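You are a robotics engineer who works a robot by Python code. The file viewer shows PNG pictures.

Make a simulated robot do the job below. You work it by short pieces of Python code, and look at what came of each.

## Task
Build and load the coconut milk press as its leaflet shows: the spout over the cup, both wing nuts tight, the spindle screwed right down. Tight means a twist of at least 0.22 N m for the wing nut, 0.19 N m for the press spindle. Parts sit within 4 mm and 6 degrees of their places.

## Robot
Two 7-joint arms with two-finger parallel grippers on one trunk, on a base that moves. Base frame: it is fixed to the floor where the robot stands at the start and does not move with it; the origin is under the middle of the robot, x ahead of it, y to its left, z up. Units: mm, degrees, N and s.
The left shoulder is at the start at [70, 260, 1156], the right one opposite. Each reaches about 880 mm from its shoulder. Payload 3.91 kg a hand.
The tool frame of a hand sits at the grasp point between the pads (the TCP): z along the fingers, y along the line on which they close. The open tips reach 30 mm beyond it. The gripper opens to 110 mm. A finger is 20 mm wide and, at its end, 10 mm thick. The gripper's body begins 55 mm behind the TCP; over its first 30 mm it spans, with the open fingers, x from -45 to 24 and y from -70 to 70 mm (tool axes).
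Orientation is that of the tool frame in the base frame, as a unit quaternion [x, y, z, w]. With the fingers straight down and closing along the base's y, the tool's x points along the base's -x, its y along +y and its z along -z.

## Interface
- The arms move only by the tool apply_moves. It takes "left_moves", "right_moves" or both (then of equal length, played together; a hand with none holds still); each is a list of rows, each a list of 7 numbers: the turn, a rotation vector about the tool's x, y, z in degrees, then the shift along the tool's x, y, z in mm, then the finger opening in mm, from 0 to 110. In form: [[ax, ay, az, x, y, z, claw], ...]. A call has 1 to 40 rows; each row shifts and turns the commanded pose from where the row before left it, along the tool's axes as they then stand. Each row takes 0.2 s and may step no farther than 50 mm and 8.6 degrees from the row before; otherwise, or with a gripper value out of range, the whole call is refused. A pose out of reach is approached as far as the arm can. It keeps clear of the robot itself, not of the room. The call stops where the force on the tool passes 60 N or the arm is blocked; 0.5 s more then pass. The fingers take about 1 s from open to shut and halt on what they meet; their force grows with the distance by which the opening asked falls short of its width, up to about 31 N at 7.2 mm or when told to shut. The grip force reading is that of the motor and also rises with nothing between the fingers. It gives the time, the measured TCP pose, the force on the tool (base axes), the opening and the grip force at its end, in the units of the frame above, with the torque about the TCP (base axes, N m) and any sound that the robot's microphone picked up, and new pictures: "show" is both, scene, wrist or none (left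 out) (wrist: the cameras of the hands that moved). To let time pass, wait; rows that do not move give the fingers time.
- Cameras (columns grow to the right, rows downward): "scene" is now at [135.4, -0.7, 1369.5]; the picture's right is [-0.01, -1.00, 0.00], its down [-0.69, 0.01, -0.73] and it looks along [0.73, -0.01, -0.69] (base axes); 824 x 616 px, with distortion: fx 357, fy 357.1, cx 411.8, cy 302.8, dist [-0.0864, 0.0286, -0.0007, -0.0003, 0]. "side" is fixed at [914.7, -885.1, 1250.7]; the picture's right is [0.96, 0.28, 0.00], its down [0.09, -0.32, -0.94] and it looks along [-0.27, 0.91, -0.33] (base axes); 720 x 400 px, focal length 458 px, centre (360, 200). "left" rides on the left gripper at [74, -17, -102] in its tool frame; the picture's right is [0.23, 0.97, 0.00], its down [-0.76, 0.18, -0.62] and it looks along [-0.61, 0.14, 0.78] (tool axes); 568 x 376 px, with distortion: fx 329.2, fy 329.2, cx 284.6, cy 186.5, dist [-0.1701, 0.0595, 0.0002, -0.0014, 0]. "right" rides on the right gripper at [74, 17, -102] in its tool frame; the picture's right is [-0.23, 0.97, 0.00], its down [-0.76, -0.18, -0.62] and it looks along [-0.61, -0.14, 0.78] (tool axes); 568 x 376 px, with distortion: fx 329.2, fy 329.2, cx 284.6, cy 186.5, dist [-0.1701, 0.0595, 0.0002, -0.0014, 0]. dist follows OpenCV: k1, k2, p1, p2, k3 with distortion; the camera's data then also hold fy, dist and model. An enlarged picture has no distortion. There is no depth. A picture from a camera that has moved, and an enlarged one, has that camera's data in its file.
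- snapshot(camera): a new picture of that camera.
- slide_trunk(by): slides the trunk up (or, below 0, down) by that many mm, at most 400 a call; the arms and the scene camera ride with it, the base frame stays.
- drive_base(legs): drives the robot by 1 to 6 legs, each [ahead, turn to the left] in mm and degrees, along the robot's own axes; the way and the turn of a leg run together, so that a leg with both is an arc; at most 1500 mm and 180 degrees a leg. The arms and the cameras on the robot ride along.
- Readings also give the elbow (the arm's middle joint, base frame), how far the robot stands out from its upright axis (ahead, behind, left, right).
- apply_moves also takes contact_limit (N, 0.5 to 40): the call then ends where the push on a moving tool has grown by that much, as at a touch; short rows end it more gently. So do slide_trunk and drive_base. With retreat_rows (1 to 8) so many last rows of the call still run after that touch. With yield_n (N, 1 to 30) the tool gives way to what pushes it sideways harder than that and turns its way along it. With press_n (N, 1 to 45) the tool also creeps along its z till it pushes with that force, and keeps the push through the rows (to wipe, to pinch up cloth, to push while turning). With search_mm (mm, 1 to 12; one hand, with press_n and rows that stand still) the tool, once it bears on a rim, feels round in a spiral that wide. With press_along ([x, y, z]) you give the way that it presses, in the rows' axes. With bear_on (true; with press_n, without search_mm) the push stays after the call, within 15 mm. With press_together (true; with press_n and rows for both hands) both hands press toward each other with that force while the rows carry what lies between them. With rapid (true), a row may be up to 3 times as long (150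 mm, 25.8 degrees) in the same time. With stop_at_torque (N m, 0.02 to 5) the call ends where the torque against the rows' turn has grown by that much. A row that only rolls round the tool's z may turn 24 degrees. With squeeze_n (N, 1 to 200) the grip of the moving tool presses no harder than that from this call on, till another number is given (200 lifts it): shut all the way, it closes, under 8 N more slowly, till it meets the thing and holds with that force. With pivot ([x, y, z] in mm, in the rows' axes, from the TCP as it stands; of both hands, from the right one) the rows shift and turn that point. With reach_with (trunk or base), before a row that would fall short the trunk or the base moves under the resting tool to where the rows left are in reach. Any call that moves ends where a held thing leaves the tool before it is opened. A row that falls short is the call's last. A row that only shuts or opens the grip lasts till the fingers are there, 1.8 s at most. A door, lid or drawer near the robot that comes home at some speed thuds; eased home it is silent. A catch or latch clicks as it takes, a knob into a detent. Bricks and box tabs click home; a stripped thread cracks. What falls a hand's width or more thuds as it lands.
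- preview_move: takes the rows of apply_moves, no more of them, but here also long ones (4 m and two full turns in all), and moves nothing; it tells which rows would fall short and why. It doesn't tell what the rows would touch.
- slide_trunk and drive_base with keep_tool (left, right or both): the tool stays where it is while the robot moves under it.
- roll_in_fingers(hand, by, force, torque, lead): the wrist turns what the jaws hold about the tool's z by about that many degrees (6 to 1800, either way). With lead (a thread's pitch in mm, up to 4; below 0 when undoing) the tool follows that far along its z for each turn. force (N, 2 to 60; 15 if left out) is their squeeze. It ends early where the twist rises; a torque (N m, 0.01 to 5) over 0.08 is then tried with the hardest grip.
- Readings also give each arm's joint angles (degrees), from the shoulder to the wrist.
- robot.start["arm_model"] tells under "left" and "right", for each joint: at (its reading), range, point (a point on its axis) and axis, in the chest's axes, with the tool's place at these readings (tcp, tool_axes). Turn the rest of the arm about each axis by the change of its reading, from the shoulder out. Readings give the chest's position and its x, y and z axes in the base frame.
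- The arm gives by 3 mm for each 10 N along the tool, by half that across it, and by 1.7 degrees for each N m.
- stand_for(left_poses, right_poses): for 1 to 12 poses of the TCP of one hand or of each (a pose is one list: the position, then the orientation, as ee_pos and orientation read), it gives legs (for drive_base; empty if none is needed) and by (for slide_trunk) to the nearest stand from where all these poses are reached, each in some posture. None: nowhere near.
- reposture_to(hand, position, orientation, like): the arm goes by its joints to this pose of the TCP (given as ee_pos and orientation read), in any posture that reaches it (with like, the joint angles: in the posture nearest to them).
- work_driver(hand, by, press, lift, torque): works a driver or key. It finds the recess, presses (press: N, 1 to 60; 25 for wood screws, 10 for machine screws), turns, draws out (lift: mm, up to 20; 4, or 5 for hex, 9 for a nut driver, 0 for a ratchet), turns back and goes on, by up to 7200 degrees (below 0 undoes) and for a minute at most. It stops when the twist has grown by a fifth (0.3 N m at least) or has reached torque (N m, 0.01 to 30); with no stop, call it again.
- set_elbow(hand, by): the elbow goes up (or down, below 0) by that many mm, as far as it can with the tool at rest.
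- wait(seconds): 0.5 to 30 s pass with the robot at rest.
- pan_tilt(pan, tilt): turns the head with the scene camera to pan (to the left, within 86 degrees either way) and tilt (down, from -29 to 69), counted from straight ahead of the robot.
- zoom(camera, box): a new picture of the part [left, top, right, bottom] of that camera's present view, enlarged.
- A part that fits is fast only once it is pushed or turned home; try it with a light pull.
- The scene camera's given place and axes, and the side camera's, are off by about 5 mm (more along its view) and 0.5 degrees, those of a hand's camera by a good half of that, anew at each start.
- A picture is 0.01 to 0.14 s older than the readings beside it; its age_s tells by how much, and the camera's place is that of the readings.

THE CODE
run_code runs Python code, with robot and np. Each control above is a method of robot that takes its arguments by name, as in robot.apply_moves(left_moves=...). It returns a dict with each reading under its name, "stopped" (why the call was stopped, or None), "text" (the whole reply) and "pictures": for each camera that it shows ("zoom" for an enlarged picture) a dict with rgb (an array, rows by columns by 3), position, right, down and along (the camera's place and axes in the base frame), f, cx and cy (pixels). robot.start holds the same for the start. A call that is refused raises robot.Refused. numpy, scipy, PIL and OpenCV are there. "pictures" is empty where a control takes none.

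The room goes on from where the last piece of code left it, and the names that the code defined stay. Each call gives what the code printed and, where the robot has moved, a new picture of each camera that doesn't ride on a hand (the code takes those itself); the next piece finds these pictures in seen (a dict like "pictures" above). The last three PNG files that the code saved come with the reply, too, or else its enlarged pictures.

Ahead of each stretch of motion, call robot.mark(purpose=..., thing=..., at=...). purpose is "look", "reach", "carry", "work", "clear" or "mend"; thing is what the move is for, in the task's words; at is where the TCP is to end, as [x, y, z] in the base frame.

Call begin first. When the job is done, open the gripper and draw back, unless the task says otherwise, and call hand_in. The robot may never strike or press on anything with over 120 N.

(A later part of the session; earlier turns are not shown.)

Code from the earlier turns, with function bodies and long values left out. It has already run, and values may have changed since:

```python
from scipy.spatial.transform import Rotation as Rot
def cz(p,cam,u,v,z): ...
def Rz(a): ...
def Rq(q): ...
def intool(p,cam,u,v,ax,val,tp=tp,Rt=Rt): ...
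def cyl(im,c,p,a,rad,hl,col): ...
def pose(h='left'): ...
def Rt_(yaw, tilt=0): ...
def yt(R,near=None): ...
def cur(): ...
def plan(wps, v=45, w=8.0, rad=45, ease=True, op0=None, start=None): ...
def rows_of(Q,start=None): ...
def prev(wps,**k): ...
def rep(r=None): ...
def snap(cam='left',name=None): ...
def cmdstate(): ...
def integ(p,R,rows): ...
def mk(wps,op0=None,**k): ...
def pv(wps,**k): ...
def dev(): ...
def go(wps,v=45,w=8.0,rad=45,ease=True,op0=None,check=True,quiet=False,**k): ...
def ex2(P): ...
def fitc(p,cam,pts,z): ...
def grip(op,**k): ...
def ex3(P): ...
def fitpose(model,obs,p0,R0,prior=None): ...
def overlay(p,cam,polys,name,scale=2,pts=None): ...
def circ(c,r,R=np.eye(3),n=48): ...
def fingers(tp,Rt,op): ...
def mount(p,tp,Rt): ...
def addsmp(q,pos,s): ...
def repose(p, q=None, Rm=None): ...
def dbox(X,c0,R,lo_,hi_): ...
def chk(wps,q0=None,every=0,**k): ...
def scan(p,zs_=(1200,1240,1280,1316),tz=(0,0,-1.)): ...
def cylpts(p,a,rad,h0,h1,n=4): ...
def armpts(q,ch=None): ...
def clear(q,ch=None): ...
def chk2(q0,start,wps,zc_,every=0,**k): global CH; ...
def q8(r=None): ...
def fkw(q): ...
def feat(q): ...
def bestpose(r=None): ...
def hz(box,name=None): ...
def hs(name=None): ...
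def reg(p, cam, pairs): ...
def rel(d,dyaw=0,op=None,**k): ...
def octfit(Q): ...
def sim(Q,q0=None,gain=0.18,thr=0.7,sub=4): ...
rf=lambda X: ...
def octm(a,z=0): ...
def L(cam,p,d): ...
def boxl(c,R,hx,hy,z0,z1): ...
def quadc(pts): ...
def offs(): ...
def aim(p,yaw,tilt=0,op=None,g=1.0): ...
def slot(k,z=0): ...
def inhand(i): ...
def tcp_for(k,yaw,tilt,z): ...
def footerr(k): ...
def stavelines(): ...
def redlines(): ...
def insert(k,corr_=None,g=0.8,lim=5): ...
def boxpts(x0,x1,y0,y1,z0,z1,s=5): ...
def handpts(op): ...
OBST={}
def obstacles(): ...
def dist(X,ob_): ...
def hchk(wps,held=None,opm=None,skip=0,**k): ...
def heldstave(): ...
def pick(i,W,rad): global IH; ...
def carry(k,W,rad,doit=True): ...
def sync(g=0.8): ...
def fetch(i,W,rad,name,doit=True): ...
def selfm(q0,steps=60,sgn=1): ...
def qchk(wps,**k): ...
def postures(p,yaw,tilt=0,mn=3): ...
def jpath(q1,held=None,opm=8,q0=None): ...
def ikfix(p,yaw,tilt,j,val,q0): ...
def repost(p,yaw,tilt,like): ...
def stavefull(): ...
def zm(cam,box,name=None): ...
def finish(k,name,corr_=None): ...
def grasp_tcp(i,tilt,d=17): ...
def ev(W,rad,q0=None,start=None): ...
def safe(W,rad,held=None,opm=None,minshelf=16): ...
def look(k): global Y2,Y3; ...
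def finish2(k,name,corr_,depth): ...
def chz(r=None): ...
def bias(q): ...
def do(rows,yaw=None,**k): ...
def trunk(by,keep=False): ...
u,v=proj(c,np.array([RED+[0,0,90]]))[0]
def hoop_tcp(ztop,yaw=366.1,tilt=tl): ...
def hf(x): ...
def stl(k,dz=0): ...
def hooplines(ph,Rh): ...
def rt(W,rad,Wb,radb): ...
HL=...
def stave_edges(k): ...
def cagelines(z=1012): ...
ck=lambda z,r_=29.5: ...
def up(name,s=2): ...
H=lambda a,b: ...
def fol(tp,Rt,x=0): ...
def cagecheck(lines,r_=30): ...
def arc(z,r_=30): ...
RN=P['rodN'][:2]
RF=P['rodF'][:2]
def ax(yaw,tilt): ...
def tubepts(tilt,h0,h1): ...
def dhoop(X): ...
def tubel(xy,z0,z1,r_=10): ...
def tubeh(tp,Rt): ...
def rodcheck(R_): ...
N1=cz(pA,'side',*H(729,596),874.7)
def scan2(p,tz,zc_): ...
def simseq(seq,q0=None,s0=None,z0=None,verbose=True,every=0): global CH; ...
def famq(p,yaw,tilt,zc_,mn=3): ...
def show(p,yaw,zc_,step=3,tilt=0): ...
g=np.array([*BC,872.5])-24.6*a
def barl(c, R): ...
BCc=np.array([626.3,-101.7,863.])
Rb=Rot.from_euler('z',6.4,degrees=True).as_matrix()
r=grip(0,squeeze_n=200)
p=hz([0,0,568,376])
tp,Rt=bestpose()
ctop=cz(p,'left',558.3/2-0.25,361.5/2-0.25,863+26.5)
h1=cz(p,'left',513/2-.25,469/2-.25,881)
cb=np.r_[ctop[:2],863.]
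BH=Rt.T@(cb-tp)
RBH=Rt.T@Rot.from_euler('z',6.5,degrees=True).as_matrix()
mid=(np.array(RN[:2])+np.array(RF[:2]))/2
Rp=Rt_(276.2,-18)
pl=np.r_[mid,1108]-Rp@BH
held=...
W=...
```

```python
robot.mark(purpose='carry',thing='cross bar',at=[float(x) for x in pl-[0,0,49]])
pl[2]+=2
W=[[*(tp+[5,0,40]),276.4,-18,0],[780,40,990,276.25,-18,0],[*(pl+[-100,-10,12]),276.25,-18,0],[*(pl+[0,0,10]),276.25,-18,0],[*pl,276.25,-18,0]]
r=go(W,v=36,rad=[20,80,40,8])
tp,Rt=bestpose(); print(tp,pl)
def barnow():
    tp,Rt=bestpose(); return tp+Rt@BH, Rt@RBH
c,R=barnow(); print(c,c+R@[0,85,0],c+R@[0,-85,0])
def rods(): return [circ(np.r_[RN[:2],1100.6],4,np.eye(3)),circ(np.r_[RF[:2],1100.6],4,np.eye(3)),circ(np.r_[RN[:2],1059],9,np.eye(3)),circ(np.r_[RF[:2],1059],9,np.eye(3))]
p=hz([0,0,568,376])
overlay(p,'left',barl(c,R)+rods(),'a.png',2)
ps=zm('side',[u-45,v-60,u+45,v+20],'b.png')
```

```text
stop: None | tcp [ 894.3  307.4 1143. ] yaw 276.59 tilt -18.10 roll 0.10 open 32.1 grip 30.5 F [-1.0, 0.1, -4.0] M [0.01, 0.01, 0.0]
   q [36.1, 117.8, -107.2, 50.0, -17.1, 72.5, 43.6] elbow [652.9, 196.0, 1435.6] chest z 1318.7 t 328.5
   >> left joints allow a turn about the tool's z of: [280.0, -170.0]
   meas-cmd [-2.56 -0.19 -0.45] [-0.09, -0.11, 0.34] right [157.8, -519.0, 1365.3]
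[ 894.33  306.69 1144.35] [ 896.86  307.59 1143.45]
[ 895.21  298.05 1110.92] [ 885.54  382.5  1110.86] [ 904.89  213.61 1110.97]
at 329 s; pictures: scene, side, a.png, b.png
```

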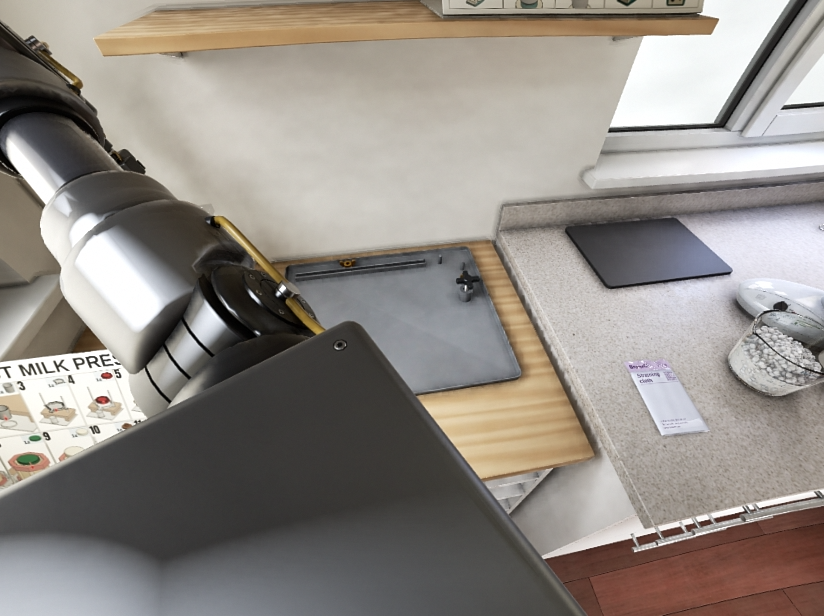

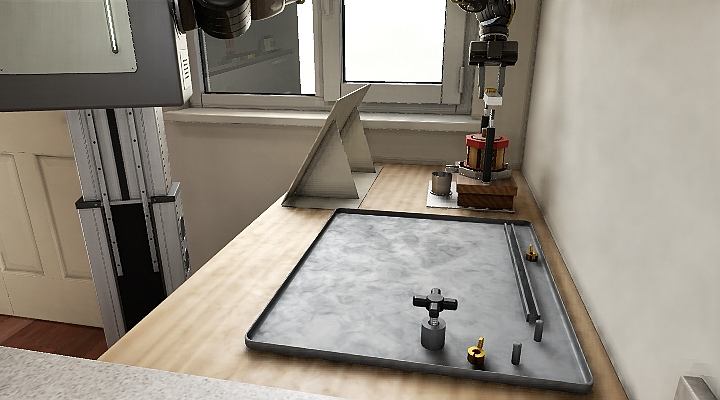

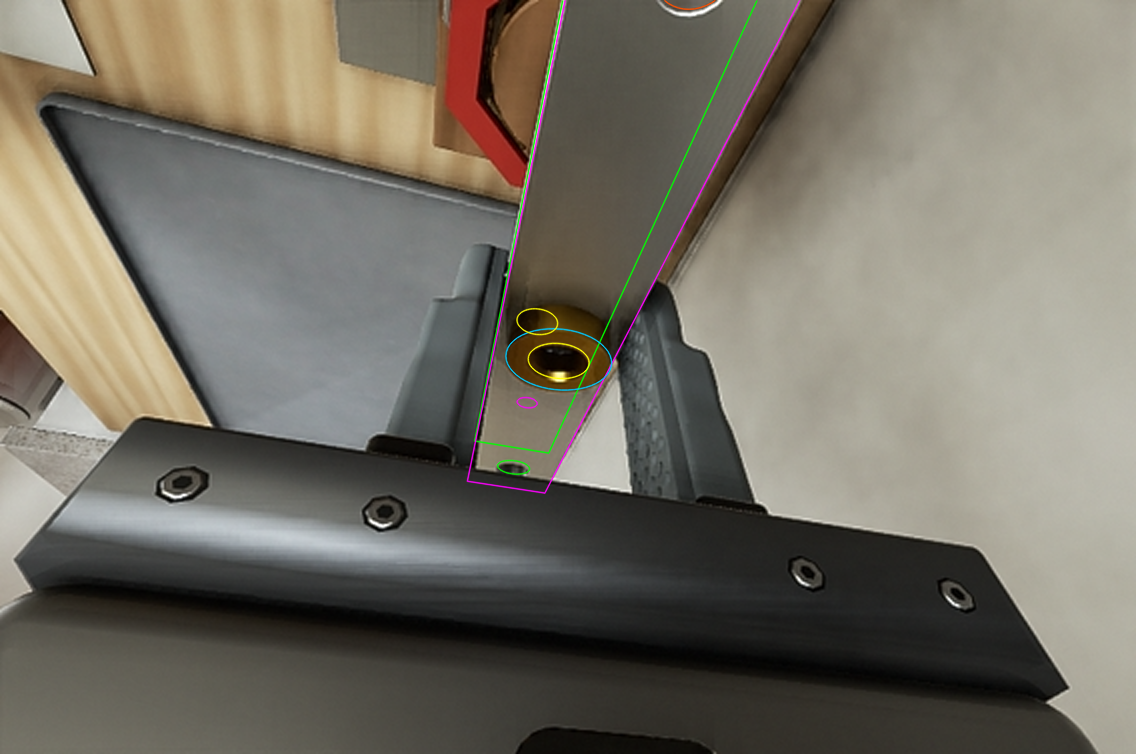

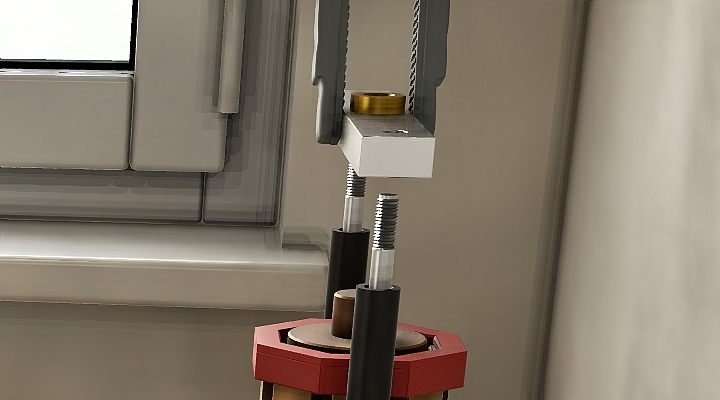

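```python
ps=zm('side',[u-20,v-48,u+34,v-18])
L=barl(c,R)+[circ(c+R@[0,-85,0],6,R),circ(c+R@[0,85,0],6,R)]+rods()
overlay(ps,'side',L,'b.png',2)
print(ps['rgb'].shape)
```

```text
(400, 720, 3)
at 329 s; pictures: b.png
```

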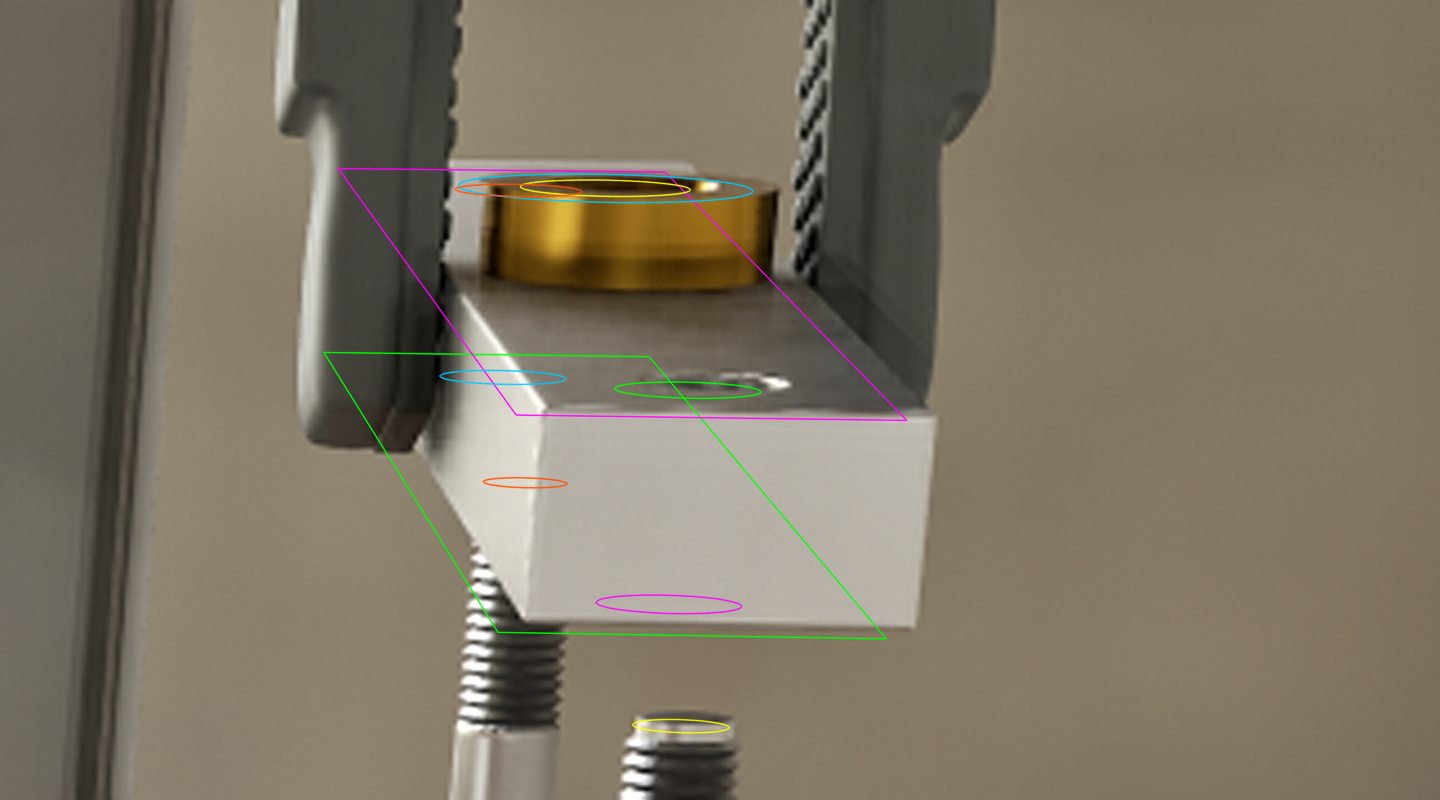

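```python
p=hz([160,0,330,112])
overlay(p,'left',HL+barl(c,R),'a.png',2)
ps=zm('side',[u-36,v-40,u+45,v+5])
overlay(ps,'side',HL+rods()+[np.array([np.r_[RF[:2],1059],np.r_[RF[:2],1100.6]]),np.array([np.r_[RN[:2],1059],np.r_[RN[:2],1100.6]])],'b.png',2)
```

```text
at 329 s; pictures: a.png, b.png
```

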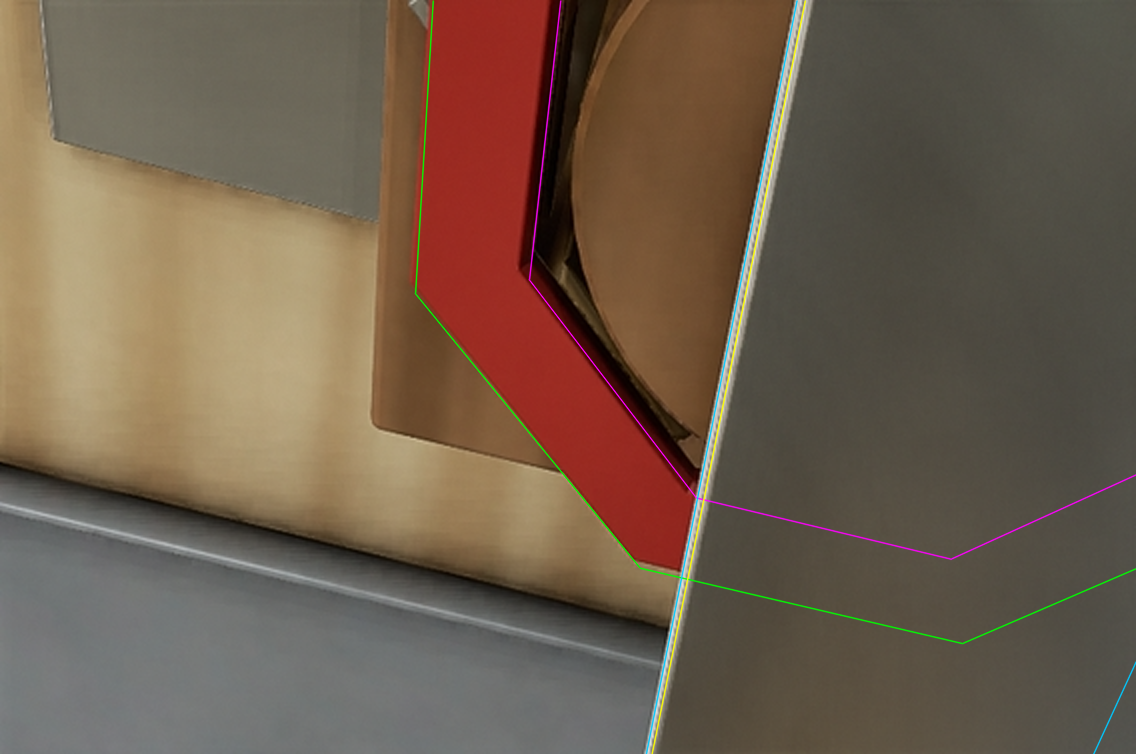

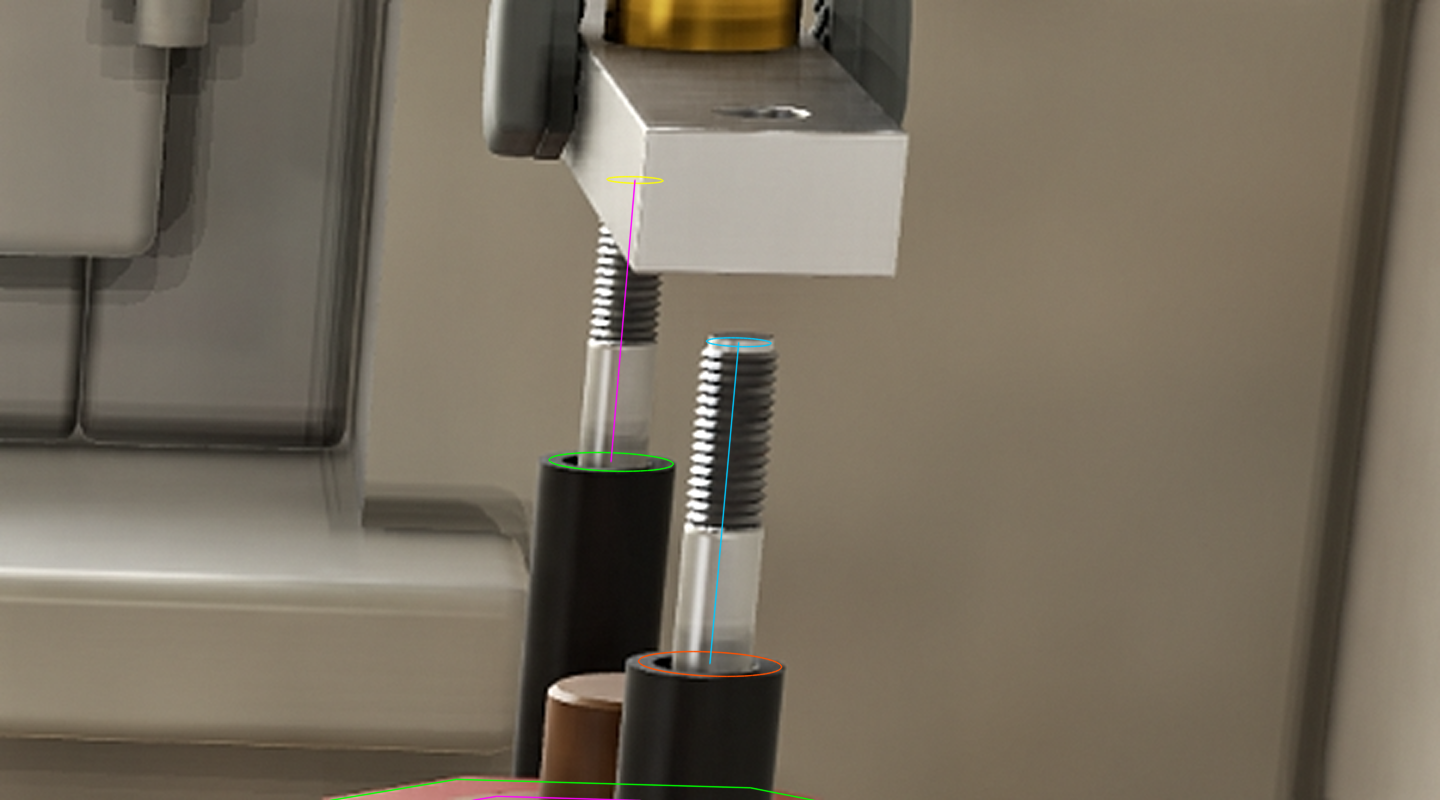

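```python
s=cmdstate()
W=[rel([0.8,1.4,-6],-0.3),rel([0.8,1.4,-16],-0.3)]
r=go(W,v=3.5,rad=2,ease=False,contact_limit=2.5)
c,R=barnow(); print(c,c+R@[0,85,0],c+R@[0,-85,0])
ps=zm('side',[u-36,v-45,u+45,v+0],'b.png')
p=hz([0,0,568,376])
overlay(p,'left',barl(c,R)+HL,'a.png',2)
```

```text
stop: None | tcp [ 896.1  309.1 1128.3] yaw 276.17 tilt -18.01 roll 0.09 open 32.1 grip 30.9 F [0.1, 0.2, -3.6] M [0.0, -0.02, 0.0]
   q [38.5, 116.4, -109.6, 49.2, -16.9, 71.7, 42.7] elbow [654.9, 199.8, 1423.5] chest z 1318.7 t 330.0
   >> left joints allow a turn about the tool's z of: [280.0, -170.0]
   meas-cmd [-1.56  0.11  0.85] [0.0, -0.09, 0.22] right [157.8, -519.0, 1365.3]
[ 895.35  300.15 1094.55] [ 886.35  384.67 1094.58] [ 904.35  215.63 1094.52]
at 330 s; pictures: scene, side, b.png, a.png
```

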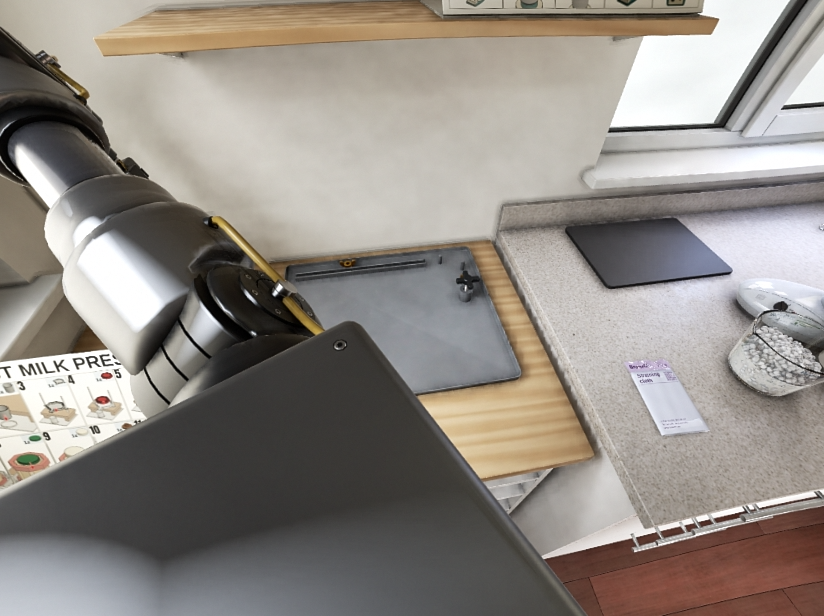

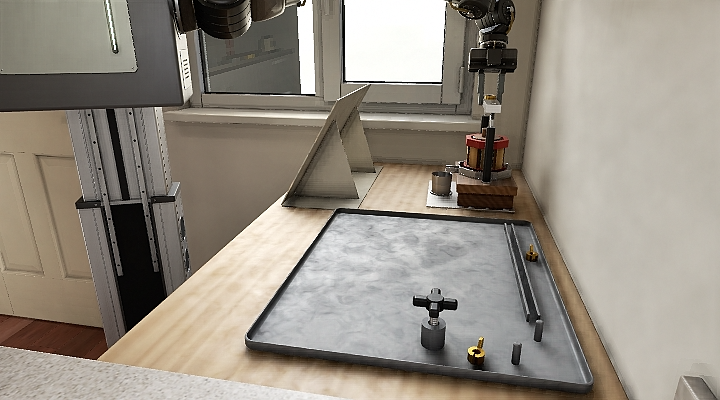

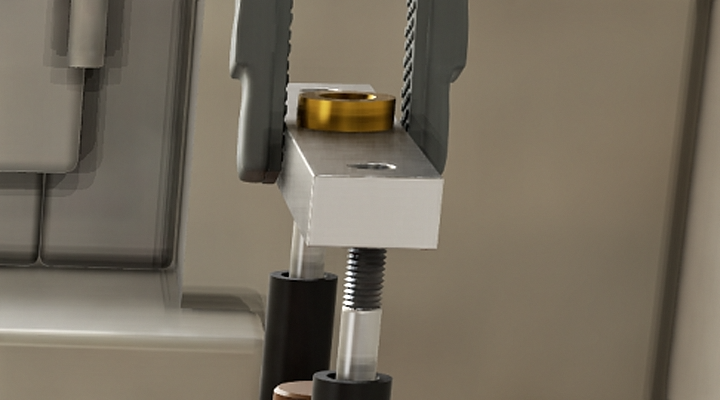

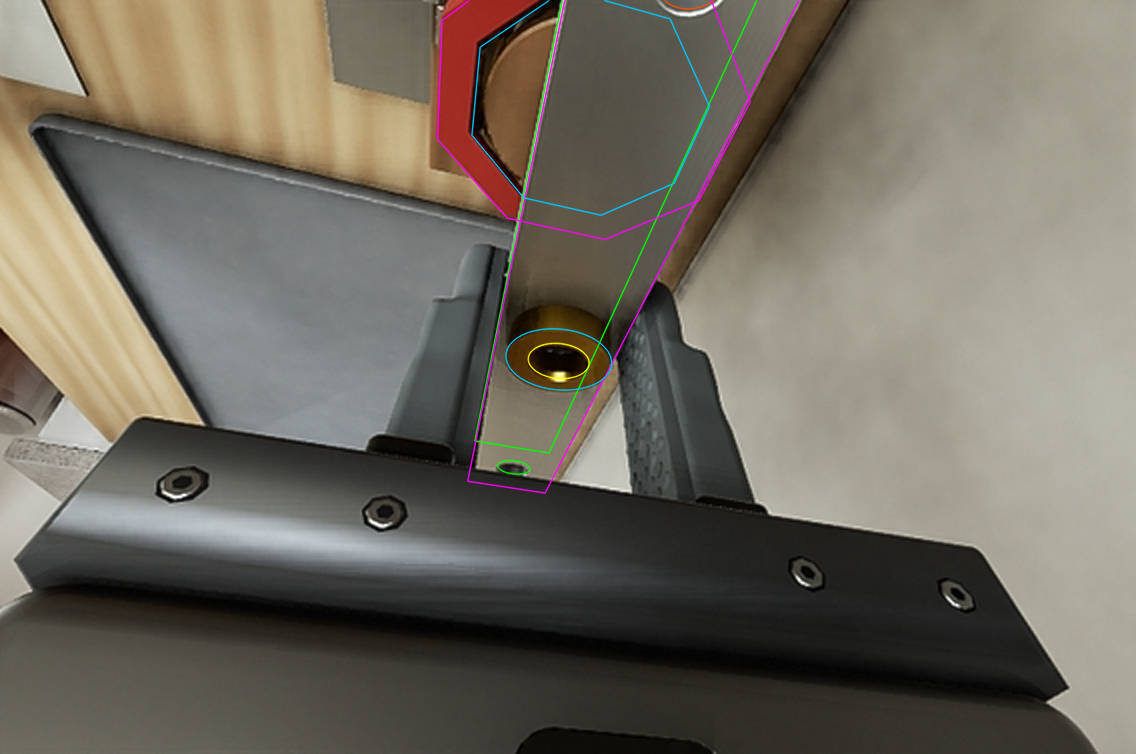

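```python
W=[rel([0.1,-0.3,-38])]
r=go(W,v=4.5,rad=2,ease=False,contact_limit=4.5)
c,R=barnow(); print(c,c+R@[0,85,0],c+R@[0,-85,0])
ps=zm('side',[u-36,v-38,u+45,v+7],'b.png')
p=hz([0,0,568,376])
overlay(p,'left',barl(c,R)+HL,'a.png',2)
```

```text
stop: None | tcp [ 895.   309.  1092.1] yaw 276.18 tilt -18.09 roll 0.16 open 32.1 grip 31.2 F [1.1, -0.2, 0.6] M [-0.18, 0.01, 0.01]
   q [44.5, 113.7, -114.8, 48.1, -17.1, 69.1, 41.8] elbow [661.3, 203.5, 1397.8] chest z 1318.7 t 332.3
   >> left joints allow a turn about the tool's z of: [260.0, -170.0]
   meas-cmd [-2.76  0.31  2.65] [-0.08, -0.17, 0.23] right [157.4, -519.5, 1365.2]
[ 895.73  300.39 1058.16] [ 886.67  384.91 1058.08] [ 904.79  215.88 1058.24]
at 332 s; pictures: scene, side, b.png, a.png
```

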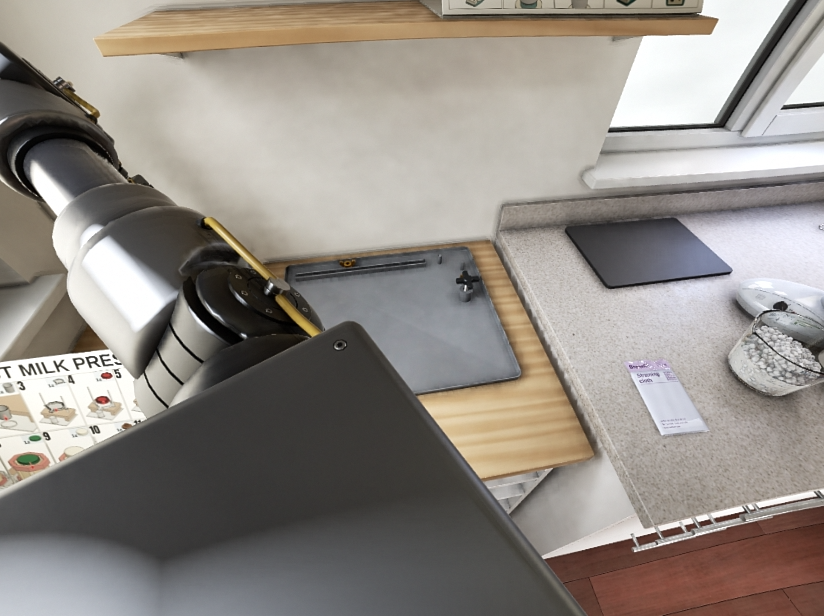

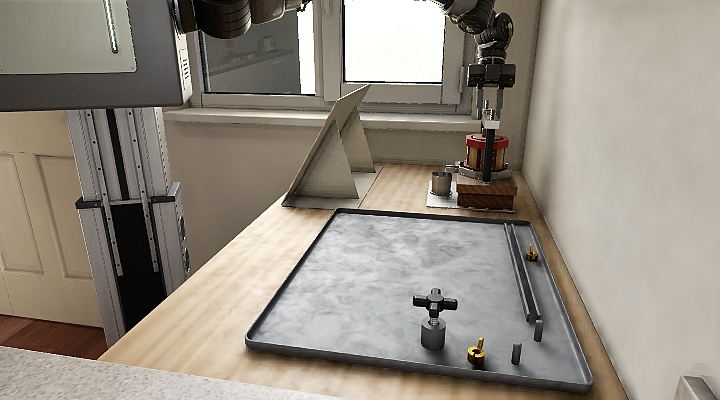

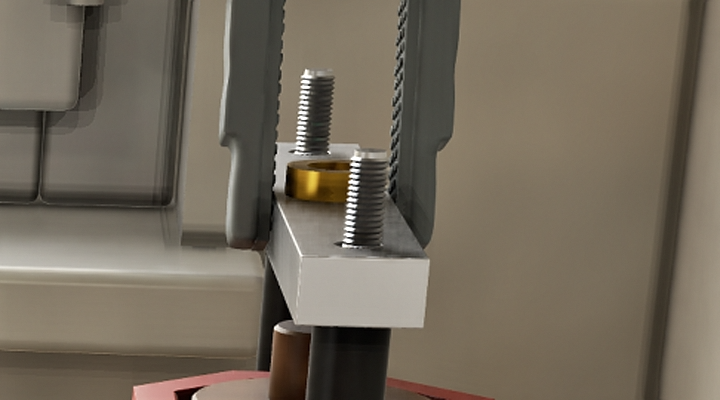

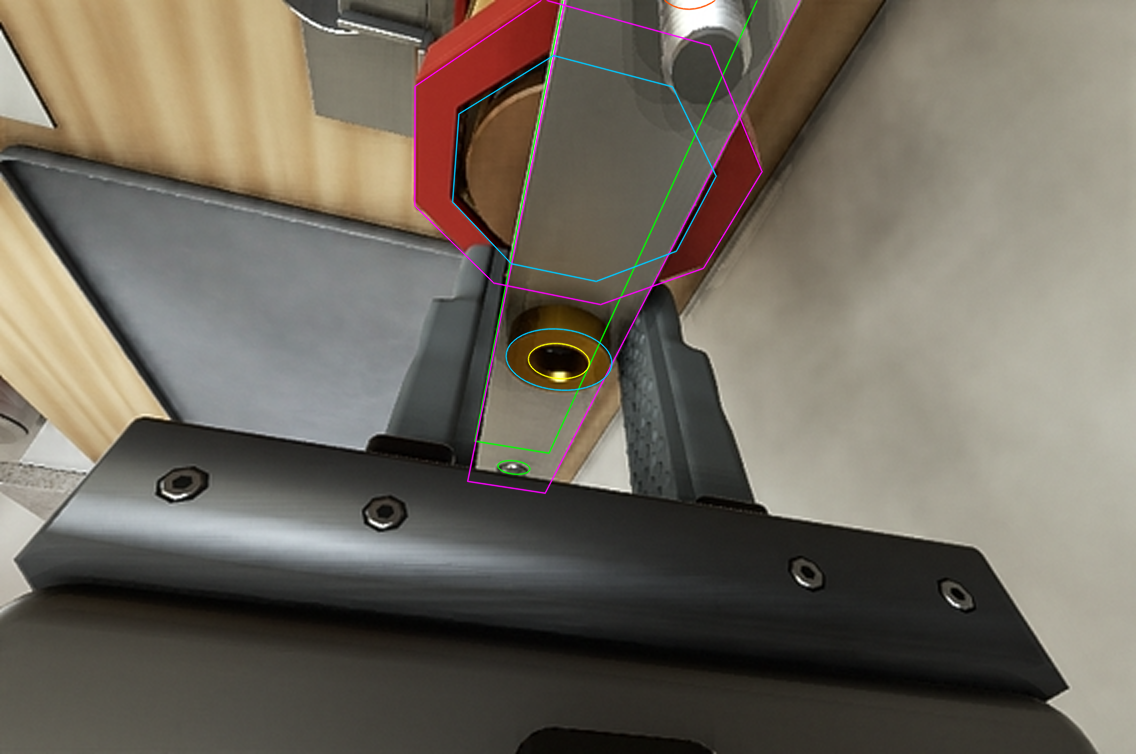

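```python
Rz6=Rz(6.2)
OBST['bar']=('box',np.r_[mid,1059.],Rz6,np.array([-15.8,-105,0]),np.array([15.8,105,18.]))
OBST['bnut']=('cyl',np.r_[mid,1059.],13,1085.5)
print(OBST['spin'],OBST['nut1'],OBST['knob'])
s=cmdstate()
for yaw,op,zz in [(254.7,32,894.7),(164.7,54,899)]:
    W=[[*s[:3],s[3],s[4],44],[*(s[:3]+[0,0,42]),s[3],s[4],44],[790,270,1125,s[3]-5,-14,44],[800,60,1060,(s[3]+yaw)/2,-8,op],[N1[0]+3,N1[1]+5,1000,yaw,0,op],[N1[0],N1[1],zz+35,yaw,0,op]]
    W=W[1:]
    rad=[12,60,100,40]
    print(yaw,ev(W,rad)); print(pv(W,rad=rad)); 
    W2=W+[[N1[0],N1[1],zz,yaw,0,op]]
    hchk(W2,rad=rad+[1],op0=44)
    res,q,s_,z=simseq([('go',W2,rad+[1])])
    W3=[[N1[0],N1[1],zz+70,yaw,0,op],[800,60,1090,(yaw+380)/2,0,op],[800,330,1170,375,0,op],[RF[0],RF[1],1165,380,0,op],[RF[0],RF[1],1140,380,0,op]]
    res,q,s_,z=simseq([('go',W3,[30,100,50,12]),('go',[[RF[0],RF[1],1130,380,0,op]],1),('go',[[RF[0],RF[1],1130,80,0,op]],1),('go',[[RF[0],RF[1],1115,330,0,op]],1),('go',[[RF[0],RF[1],1115,130,0,op]],1)],q0=q,s0=s_,z0=z)
```

```text
('cyl', array([ 860.47, -358.18,  933.74]), 31, 933.5) ('cyl', array([ 918.16, -376.76,  874.7 ]), 22, 884) ('cyl', array([897.3, 298.5, 947.1]), 13, 1040)
254.7 {'n': 21, 'err': np.float64(61.4), 'shelf': 8, 'leaf': 185, 'j1': (-66, 40), 'j5': -57, 'q4': 47, 'end': [-66, 147, -3, 81, -8, 21, 99]}
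21 rows: every row is in reach
   hand: {'spin': 0.0, 'nut1': 0.0, 'knob': 17.8, 'traytop': 1.7, 'peg2': 13.0, 'bar': 0.0, 'bnut': 0.0}
go {'n': 22, 'err': 88.3, 'shelf': 8, 'leaf': 185, 'wall': 81, 'low': 1070, 'marg': 0, 'end': [-66, 147, -3, 84, -8, 16, 99], 'z': 1318}
go {'n': 23, 'err': 69.4, 'shelf': 0, 'leaf': 187, 'wall': 84, 'low': 1077, 'marg': 0, 'end': [32, 113, -113, 40, -27, 67, 136], 'z': 1318}
go {'n': 1, 'err': 0.0, 'shelf': 43, 'leaf': 185, 'wall': 84, 'low': 1240, 'marg': 33, 'end': [33, 112, -114, 40, -28, 66, 135], 'z': 1318}
go {'n': 39, 'err': 0.0, 'shelf': 44, 'leaf': 178, 'wall': 83, 'low': 1239, 'marg': 1, 'end': [38, 110, -145, 34, 41, 67, -108], 'z': 1318}
go {'n': 33, 'err': 0.0, 'shelf': 44, 'leaf': 169, 'wall': 83, 'low': 1225, 'marg': 4, 'end': [42, 105, -116, 27, -49, 68, 66], 'z': 1318}
go {'n': 27, 'err': 0.0, 'shelf': 47, 'leaf': 172, 'wall': 83, 'low': 1224, 'marg': 12, 'end': [32, 111, -134, 42, 23, 64, -74], 'z': 1318}
164.7 {'n': 22, 'err': np.float64(58.3), 'shelf': 3, 'leaf': 185, 'j1': (-66, 40), 'j5': -34, 'q4': 47, 'end': [-66, 147, -2, 80, -8, 22, 9]}
22 rows: row 20, 21, 22 (row 20: joint 1, 2 at its end; short by 34.0 mm and 4.0 degrees
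   hand: {'spin': 21.3, 'nut1': 5.1, 'knob': 17.8, 'traytop': 6.0, 'bar': 0.0, 'bnut': 0.0}
go {'n': 23, 'err': 84.9, 'shelf': 3, 'leaf': 185, 'wall': 81, 'low': 1071, 'marg': 0, 'end': [-66, 147, -3, 84, -8, 17, 9], 'z': 1318}
go {'n': 32, 'err': 66.3, 'shelf': 0, 'leaf': 184, 'wall': 84, 'low': 1079, 'marg': 0, 'end': [34, 110, -111, 35, -39, 68, 126], 'z': 1318}
go {'n': 1, 'err': 0.0, 'shelf': 40, 'leaf': 181, 'wall': 84, 'low': 1240, 'marg': 33, 'end': [36, 110, -112, 35, -39, 67, 126], 'z': 1318}
go {'n': 39, 'err': 0.0, 'shelf': 40, 'leaf': 179, 'wall': 83, 'low': 1239, 'marg': 2, 'end': [37, 110, -144, 35, 40, 67, -109], 'z': 1318}
go {'n': 33, 'err': 0.0, 'shelf': 44, 'leaf': 168, 'wall': 83, 'low': 1225, 'marg': 5, 'end': [42, 105, -116, 27, -49, 68, 66], 'z': 1318}
go {'n': 27, 'err': 0.0, 'shelf': 47, 'leaf': 172, 'wall': 83, 'low': 1224, 'marg': 12, 'end': [32, 111, -134, 42, 23, 64, -74], 'z': 1318}
at 332 s; pictures: scene, side
```

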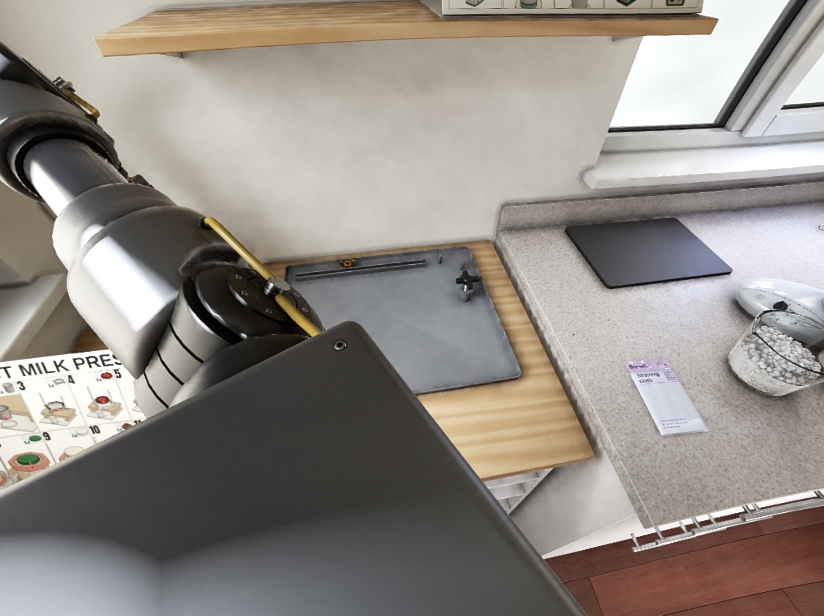

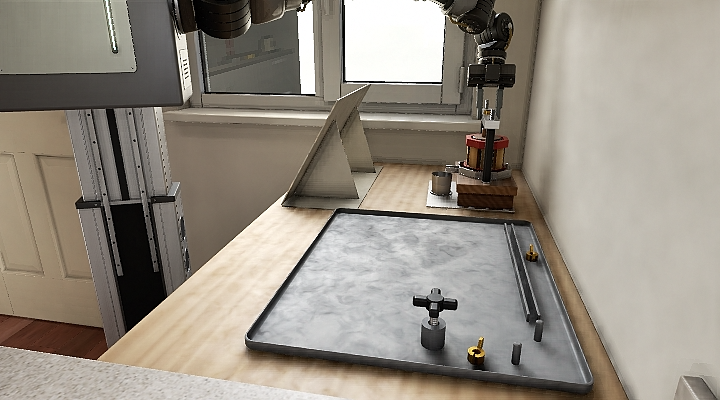

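```python
s=cmdstate(); yaw=164.7; op=54; zz=899
import itertools
out=[]
for (x2,y2,z2),(x3,y3,z3),f2,f3 in itertools.product([(785,130,970),(760,120,980),(740,100,1000)],[(780,-120,960),(720,-120,960),(820,-150,960)],[0.1,0.4],[0.5,0.8]):
    W=[[*(s[:3]+[0,0,40]),s[3],s[4],44],[790,285,1125,s[3],-14,44],[x2,y2,z2,s[3]+(yaw-s[3])*f2,-8,op],[x3,y3,z3,s[3]+(yaw-s[3])*f3,0,op],[N1[0]+6,N1[1]+60,975,yaw,0,op],[N1[0],N1[1],965,yaw,0,op],[N1[0],N1[1],zz+30,yaw,0,op]]
    rad=[12,50,90,90,40,15]
    e=ev(W,rad); out.append((e['err'],e['shelf'],e['leaf'],(x2,y2,z2),(x3,y3,z3),f2,f3,e['n'],e['j1'],e['end']))
for o in sorted(out,key=lambda o:(o[0]>3,-min(o[1],60)))[:14]: print(o)
```

```text
(np.float64(0.2), 40, 136, (785, 130, 970), (780, -120, 960), 0.1, 0.5, 24, (28, 81), [79, 34, -106, 22, -73, 17, -54])
(np.float64(0.2), 39, 135, (785, 130, 970), (720, -120, 960), 0.1, 0.5, 24, (28, 81), [79, 34, -106, 22, -73, 17, -54])
(np.float64(0.2), 39, 133, (740, 100, 1000), (820, -150, 960), 0.1, 0.5, 24, (23, 82), [80, 34, -106, 22, -73, 17, -54])
(np.float64(0.2), 38, 135, (785, 130, 970), (820, -150, 960), 0.1, 0.5, 24, (28, 82), [80, 34, -106, 22, -73, 17, -54])
(np.float64(0.2), 38, 136, (760, 120, 980), (780, -120, 960), 0.1, 0.5, 24, (27, 81), [79, 34, -106, 22, -73, 17, -54])
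(np.float64(0.2), 38, 135, (760, 120, 980), (720, -120, 960), 0.1, 0.5, 24, (27, 81), [79, 34, -106, 22, -73, 17, -54])
(np.float64(0.2), 38, 135, (760, 120, 980), (820, -150, 960), 0.1, 0.5, 24, (27, 82), [80, 34, -106, 22, -73, 17, -54])
(np.float64(0.2), 37, 134, (785, 130, 970), (780, -120, 960), 0.1, 0.8, 25, (24, 81), [79, 33, -105, 20, -74, 16, -55])
(np.float64(0.2), 37, 135, (785, 130, 970), (720, -120, 960), 0.1, 0.8, 26, (25, 81), [79, 33, -105, 21, -73, 16, -55])
(np.float64(0.2), 37, 135, (760, 120, 980), (720, -120, 960), 0.1, 0.8, 26, (25, 81), [79, 33, -105, 21, -74, 16, -55])
(np.float64(0.2), 36, 136, (785, 130, 970), (820, -150, 960), 0.1, 0.8, 25, (24, 81), [79, 33, -105, 20, -74, 16, -55])
(np.float64(0.2), 36, 134, (760, 120, 980), (780, -120, 960), 0.1, 0.8, 25, (24, 81), [79, 33, -105, 20, -74, 16, -55])
(np.float64(0.2), 36, 136, (760, 120, 980), (820, -150, 960), 0.1, 0.8, 25, (24, 81), [79, 33, -105, 20, -74, 16, -55])
(np.float64(0.2), 36, 134, (740, 100, 1000), (780, -120, 960), 0.1, 0.5, 24, (24, 81), [79, 34, -106, 22, -73, 17, -54])
at 332 s; pictures: none, as the robot has not moved
```

```python
s=cmdstate(); yaw=164.7; op=54; zz=899
W=[[*(s[:3]+[0,0,40]),s[3],s[4],44],[790,285,1125,s[3],-14,44],[785,130,970,265,-8,op],[780,-120,960,220,0,op],[N1[0]+6,N1[1]+60,975,yaw,0,op],[N1[0],N1[1],965,yaw,0,op],[N1[0],N1[1],zz+30,yaw,0,op]]
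rad=[12,50,90,90,40,15]
for dz in (0,-60,-118):
    print('dz',dz)
    seq=[('go',W,rad)]+([('trunk',dz,True)] if dz else [])+[('go',[[N1[0],N1[1],zz,yaw,0,op]],1)]
    res,q,s_,z=simseq(seq)
    for y1,y2,y3 in [(230,290,380),(200,230,380),(170,180,186)]:
        W3=[[N1[0],N1[1],zz+65,yaw,0,op],[780,-120,970,y1,0,op],[785,140,980,y2,0,op],[795,340,1150,(y2+y3*3)/4,0,op],[RF[0],RF[1],1165,y3,0,op],[RF[0],RF[1],1140,y3,0,op]]
        res,q2,s2,z2=simseq([('go',W3,[20,90,80,50,12]),('go',[[RF[0],RF[1],1130,100,0,op]],1),('go',[[RF[0],RF[1],1115,300,0,op]],1),('go',[[RF[0],RF[1],1115,100,0,op]],1)],q0=q,s0=s_,z0=z)
        print()
```

```text
dz 0
go {'n': 24, 'err': 0.2, 'shelf': 39, 'leaf': 136, 'wall': 81, 'low': 1039, 'marg': 0, 'end': [79, 34, -106, 22, -73, 17, -54], 'z': 1318}
go {'n': 1, 'err': 0.0, 'shelf': 164, 'leaf': 214, 'wall': 121, 'low': 1009, 'marg': 17, 'end': [77, 31, -119, 20, -65, 28, -48], 'z': 1318}
go {'n': 30, 'err': 0.1, 'shelf': 28, 'leaf': 143, 'wall': 84, 'low': 1033, 'marg': 9, 'end': [36, 106, -113, 26, -49, 71, 115], 'z': 1318}
go {'n': 37, 'err': 0.0, 'shelf': 35, 'leaf': 178, 'wall': 83, 'low': 1239, 'marg': 5, 'end': [35, 110, -141, 36, 36, 66, -92], 'z': 1318}
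go {'n': 27, 'err': 0.0, 'shelf': 45, 'leaf': 170, 'wall': 83, 'low': 1224, 'marg': 8, 'end': [42, 106, -116, 28, -48, 67, 37], 'z': 1318}
go {'n': 27, 'err': 0.0, 'shelf': 47, 'leaf': 173, 'wall': 83, 'low': 1224, 'marg': 12, 'end': [32, 111, -134, 41, 23, 64, -104], 'z': 1318}

go {'n': 34, 'err': 0.2, 'shelf': 24, 'leaf': 143, 'wall': 84, 'low': 1033, 'marg': 10, 'end': [36, 106, -113, 26, -49, 71, 115], 'z': 1318}
go {'n': 37, 'err': 0.0, 'shelf': 35, 'leaf': 178, 'wall': 83, 'low': 1239, 'marg': 5, 'end': [35, 110, -141, 36, 36, 66, -92], 'z': 1318}
go {'n': 27, 'err': 0.0, 'shelf': 45, 'leaf': 170, 'wall': 83, 'low': 1224, 'marg': 8, 'end': [42, 106, -116, 28, -48, 67, 37], 'z': 1318}
go {'n': 27, 'err': 0.0, 'shelf': 47, 'leaf': 173, 'wall': 83, 'low': 1224, 'marg': 12, 'end': [32, 111, -134, 41, 23, 64, -104], 'z': 1318}

go {'n': 23, 'err': 0.2, 'shelf': 27, 'leaf': 141, 'wall': 84, 'low': 1033, 'marg': 10, 'end': [36, 107, -112, 28, -48, 70, -77], 'z': 1318}
go {'n': 13, 'err': 0.0, 'shelf': 35, 'leaf': 179, 'wall': 83, 'low': 1239, 'marg': 28, 'end': [31, 113, -118, 44, -12, 66, -132], 'z': 1318}
go {'n': 27, 'err': 0.0, 'shelf': 42, 'leaf': 168, 'wall': 83, 'low': 1225, 'marg': 23, 'end': [42, 105, -116, 27, -49, 68, 36], 'z': 1318}
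go {'n': 27, 'err': 0.0, 'shelf': 47, 'leaf': 172, 'wall': 83, 'low': 1224, 'marg': 12, 'end': [32, 111, -134, 42, 23, 64, -104], 'z': 1318}

dz -60
go {'n': 24, 'err': 0.2, 'shelf': 39, 'leaf': 136, 'wall': 81, 'low': 1039, 'marg': 0, 'end': [79, 34, -106, 22, -73, 17, -54], 'z': 1318}
trunk {'n': 5, 'err': 0.0, 'shelf': 132, 'leaf': 176, 'wall': 120, 'low': 1038, 'marg': 7, 'end': [88, 40, -109, 37, -76, 15, -46], 'z': 1258}
go {'n': 1, 'err': 0.1, 'shelf': 153, 'leaf': 175, 'wall': 122, 'low': 1009, 'marg': 11, 'end': [85, 38, -111, 34, -73, 17, -46], 'z': 1258}
go {'n': 30, 'err': 35.4, 'shelf': 34, 'leaf': 90, 'wall': 84, 'low': 1033, 'marg': 0, 'end': [26, 110, -109, 25, -46, 79, 118], 'z': 1258}
go {'n': 37, 'err': 0.0, 'shelf': 47, 'leaf': 128, 'wall': 83, 'low': 1207, 'marg': 8, 'end': [35, 114, -138, 30, 42, 75, -87], 'z': 1258}
go {'n': 27, 'err': 0.0, 'shelf': 56, 'leaf': 126, 'wall': 83, 'low': 1207, 'marg': 10, 'end': [29, 109, -109, 28, -46, 75, 38], 'z': 1258}
go {'n': 27, 'err': 0.0, 'shelf': 58, 'leaf': 128, 'wall': 83, 'low': 1207, 'marg': 16, 'end': [29, 115, -131, 39, 28, 71, -99], 'z': 1258}

go {'n': 34, 'err': 30.6, 'shelf': 34, 'leaf': 90, 'wall': 84, 'low': 1033, 'marg': 0, 'end': [26, 110, -109, 25, -46, 79, 118], 'z': 1258}
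go {'n': 37, 'err': 0.0, 'shelf': 47, 'leaf': 128, 'wall': 83, 'low': 1207, 'marg': 8, 'end': [35, 114, -138, 30, 42, 75, -87], 'z': 1258}
go {'n': 27, 'err': 0.0, 'shelf': 56, 'leaf': 126, 'wall': 83, 'low': 1207, 'marg': 10, 'end': [29, 109, -109, 28, -46, 75, 38], 'z': 1258}
go {'n': 27, 'err': 0.0, 'shelf': 58, 'leaf': 128, 'wall': 83, 'low': 1207, 'marg': 16, 'end': [29, 115, -131, 39, 28, 71, -99], 'z': 1258}

go {'n': 23, 'err': 35.5, 'shelf': 39, 'leaf': 90, 'wall': 83, 'low': 1033, 'marg': 0, 'end': [25, 111, -108, 27, -44, 78, -74], 'z': 1258}
go {'n': 13, 'err': 0.0, 'shelf': 48, 'leaf': 133, 'wall': 83, 'low': 1207, 'marg': 27, 'end': [25, 117, -115, 43, -8, 72, -128], 'z': 1258}
go {'n': 27, 'err': 0.0, 'shelf': 53, 'leaf': 123, 'wall': 83, 'low': 1207, 'marg': 22, 'end': [29, 108, -110, 26, -48, 76, 37], 'z': 1258}
go {'n': 27, 'err': 0.0, 'shelf': 58, 'leaf': 127, 'wall': 83, 'low': 1207, 'marg': 16, 'end': [28, 115, -130, 39, 28, 71, -100], 'z': 1258}

dz -118
go {'n': 24, 'err': 0.2, 'shelf': 39, 'leaf': 136, 'wall': 81, 'low': 1039, 'marg': 0, 'end': [79, 34, -106, 22, -73, 17, -54], 'z': 1318}
trunk {'n': 8, 'err': 0.0, 'shelf': 132, 'leaf': 149, 'wall': 120, 'low': 1038, 'marg': 3, 'end': [96, 41, -114, 41, -80, 18, -45], 'z': 1200}
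go {'n': 1, 'err': 0.1, 'shelf': 164, 'leaf': 148, 'wall': 123, 'low': 1009, 'marg': 7, 'end': [93, 41, -115, 41, -76, 18, -43], 'z': 1200}
go {'n': 30, 'err': 153.0, 'shelf': 45, 'leaf': 23, 'wall': 32, 'low': 950, 'marg': 0, 'end': [20, 113, -111, 23, -37, 88, 125], 'z': 1200}
go {'n': 37, 'err': 0.0, 'shelf': 68, 'leaf': 81, 'wall': 83, 'low': 1150, 'marg': 17, 'end': [33, 117, -129, 27, 35, 84, -92], 'z': 1200}
go {'n': 27, 'err': 0.0, 'shelf': 74, 'leaf': 82, 'wall': 83, 'low': 1150, 'marg': 19, 'end': [22, 112, -109, 26, -40, 83, 43], 'z': 1200}
go {'n': 27, 'err': 0.0, 'shelf': 76, 'leaf': 83, 'wall': 83, 'low': 1150, 'marg': 17, 'end': [31, 117, -130, 30, 34, 81, -93], 'z': 1200}

go {'n': 34, 'err': 154.5, 'shelf': 44, 'leaf': 23, 'wall': 36, 'low': 948, 'marg': 0, 'end': [20, 113, -110, 23, -37, 88, 125], 'z': 1200}
go {'n': 37, 'err': 0.0, 'shelf': 68, 'leaf': 81, 'wall': 83, 'low': 1150, 'marg': 17, 'end': [33, 117, -129, 27, 35, 84, -92], 'z': 1200}
go {'n': 27, 'err': 0.0, 'shelf': 74, 'leaf': 82, 'wall': 83, 'low': 1150, 'marg': 19, 'end': [22, 112, -109, 26, -40, 83, 43], 'z': 1200}
go {'n': 27, 'err': 0.0, 'shelf': 76, 'leaf': 83, 'wall': 83, 'low': 1150, 'marg': 17, 'end': [31, 117, -130, 30, 34, 81, -93], 'z': 1200}

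go {'n': 23, 'err': 151.1, 'shelf': 47, 'leaf': 24, 'wall': 29, 'low': 954, 'marg': 0, 'end': [20, 113, -110, 23, -36, 88, -68], 'z': 1200}
go {'n': 13, 'err': 0.0, 'shelf': 68, 'leaf': 88, 'wall': 83, 'low': 1150, 'marg': 24, 'end': [22, 120, -116, 38, 3, 80, -120], 'z': 1200}
go {'n': 27, 'err': 0.0, 'shelf': 72, 'leaf': 82, 'wall': 83, 'low': 1150, 'marg': 22, 'end': [22, 112, -109, 26, -40, 83, 43], 'z': 1200}
go {'n': 27, 'err': 0.0, 'shelf': 76, 'leaf': 83, 'wall': 83, 'low': 1150, 'marg': 17, 'end': [31, 117, -129, 30, 34, 81, -93], 'z': 1200}
at 332 s; pictures: none, as the robot has not moved
```

```python
s=cmdstate(); yaw=164.7; op=54; zz=899
W=[[*(s[:3]+[0,0,42]),s[3],s[4],44],[790,285,1125,s[3],-14,44],[785,130,970,265,-8,op],[790,-130,950,220,0,op],[N1[0]+6,N1[1]+65,962,yaw,0,op],[N1[0]+1,N1[1]+3,955,yaw,0,op],[N1[0],N1[1],zz+28,yaw,0,op]]
rad=[12,50,90,90,40,15]
s0=s.copy(); s0[5]=44
simseq([('go',W,rad)],s0=s0,every=2)
hchk(W,rad=rad,op0=44,skip=6); print(pv(W,rad=rad,op0=44))
```

```text
go {'n': 24, 'err': 0.2, 'shelf': 40, 'leaf': 135, 'wall': 81, 'low': 1037, 'marg': 0, 'end': [79, 33, -106, 19, -73, 17, -55], 'z': 1318}
      0 [  41  115 -112   48  -17   71   42] {'shelf': 60, 'bracket': 94, 'leaflet': 185, 'wall': 81}
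      2 [  37  129 -106   75  -19   56   41] {'shelf': 84, 'bracket': 110, 'leaflet': 207, 'wall': 154}
      4 [  36  131 -105   93  -19   39   42] {'shelf': 81, 'bracket': 108, 'leaflet': 194, 'wall': 194}
      6 [  36  124 -102  101  -20   25   44] {'shelf': 81, 'bracket': 111, 'leaflet': 177, 'wall': 199}
      8 [ 32 117 -94 107 -24  13  44] {'shelf': 71, 'bracket': 113, 'leaflet': 171, 'wall': 205}
      10 [ 29 109 -77 112 -38   4  40] {'shelf': 51, 'bracket': 105, 'leaflet': 179, 'wall': 209}
      12 [ 30  97 -60 112 -58  -3  35] {'shelf': 43, 'bracket': 92, 'leaflet': 165, 'wall': 208}
      14 [ 37  84 -52 104 -77  -8  22] {'shelf': 94, 'bracket': 126, 'leaflet': 138, 'wall': 194}
      16 [ 52  74 -59  92 -84 -10   4] {'shelf': 122, 'bracket': 169, 'leaflet': 143, 'wall': 167}
      18 [ 66  66 -72  75 -84  -8 -19] {'shelf': 119, 'bracket': 210, 'leaflet': 168, 'wall': 137}
      20 [ 76  54 -82  52 -82  -4 -44] {'shelf': 110, 'bracket': 277, 'leaflet': 196, 'wall': 109}
      22 [ 80  35 -96  20 -78   8 -59] {'shelf': 131, 'bracket': 396, 'leaflet': 215, 'wall': 118}
   hand: {'spin': 7.9, 'nut1': 14.0, 'bar': 5.8, 'bnut': 3.2}
24 rows: every row is in reach
at 332 s; pictures: scene, side
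```

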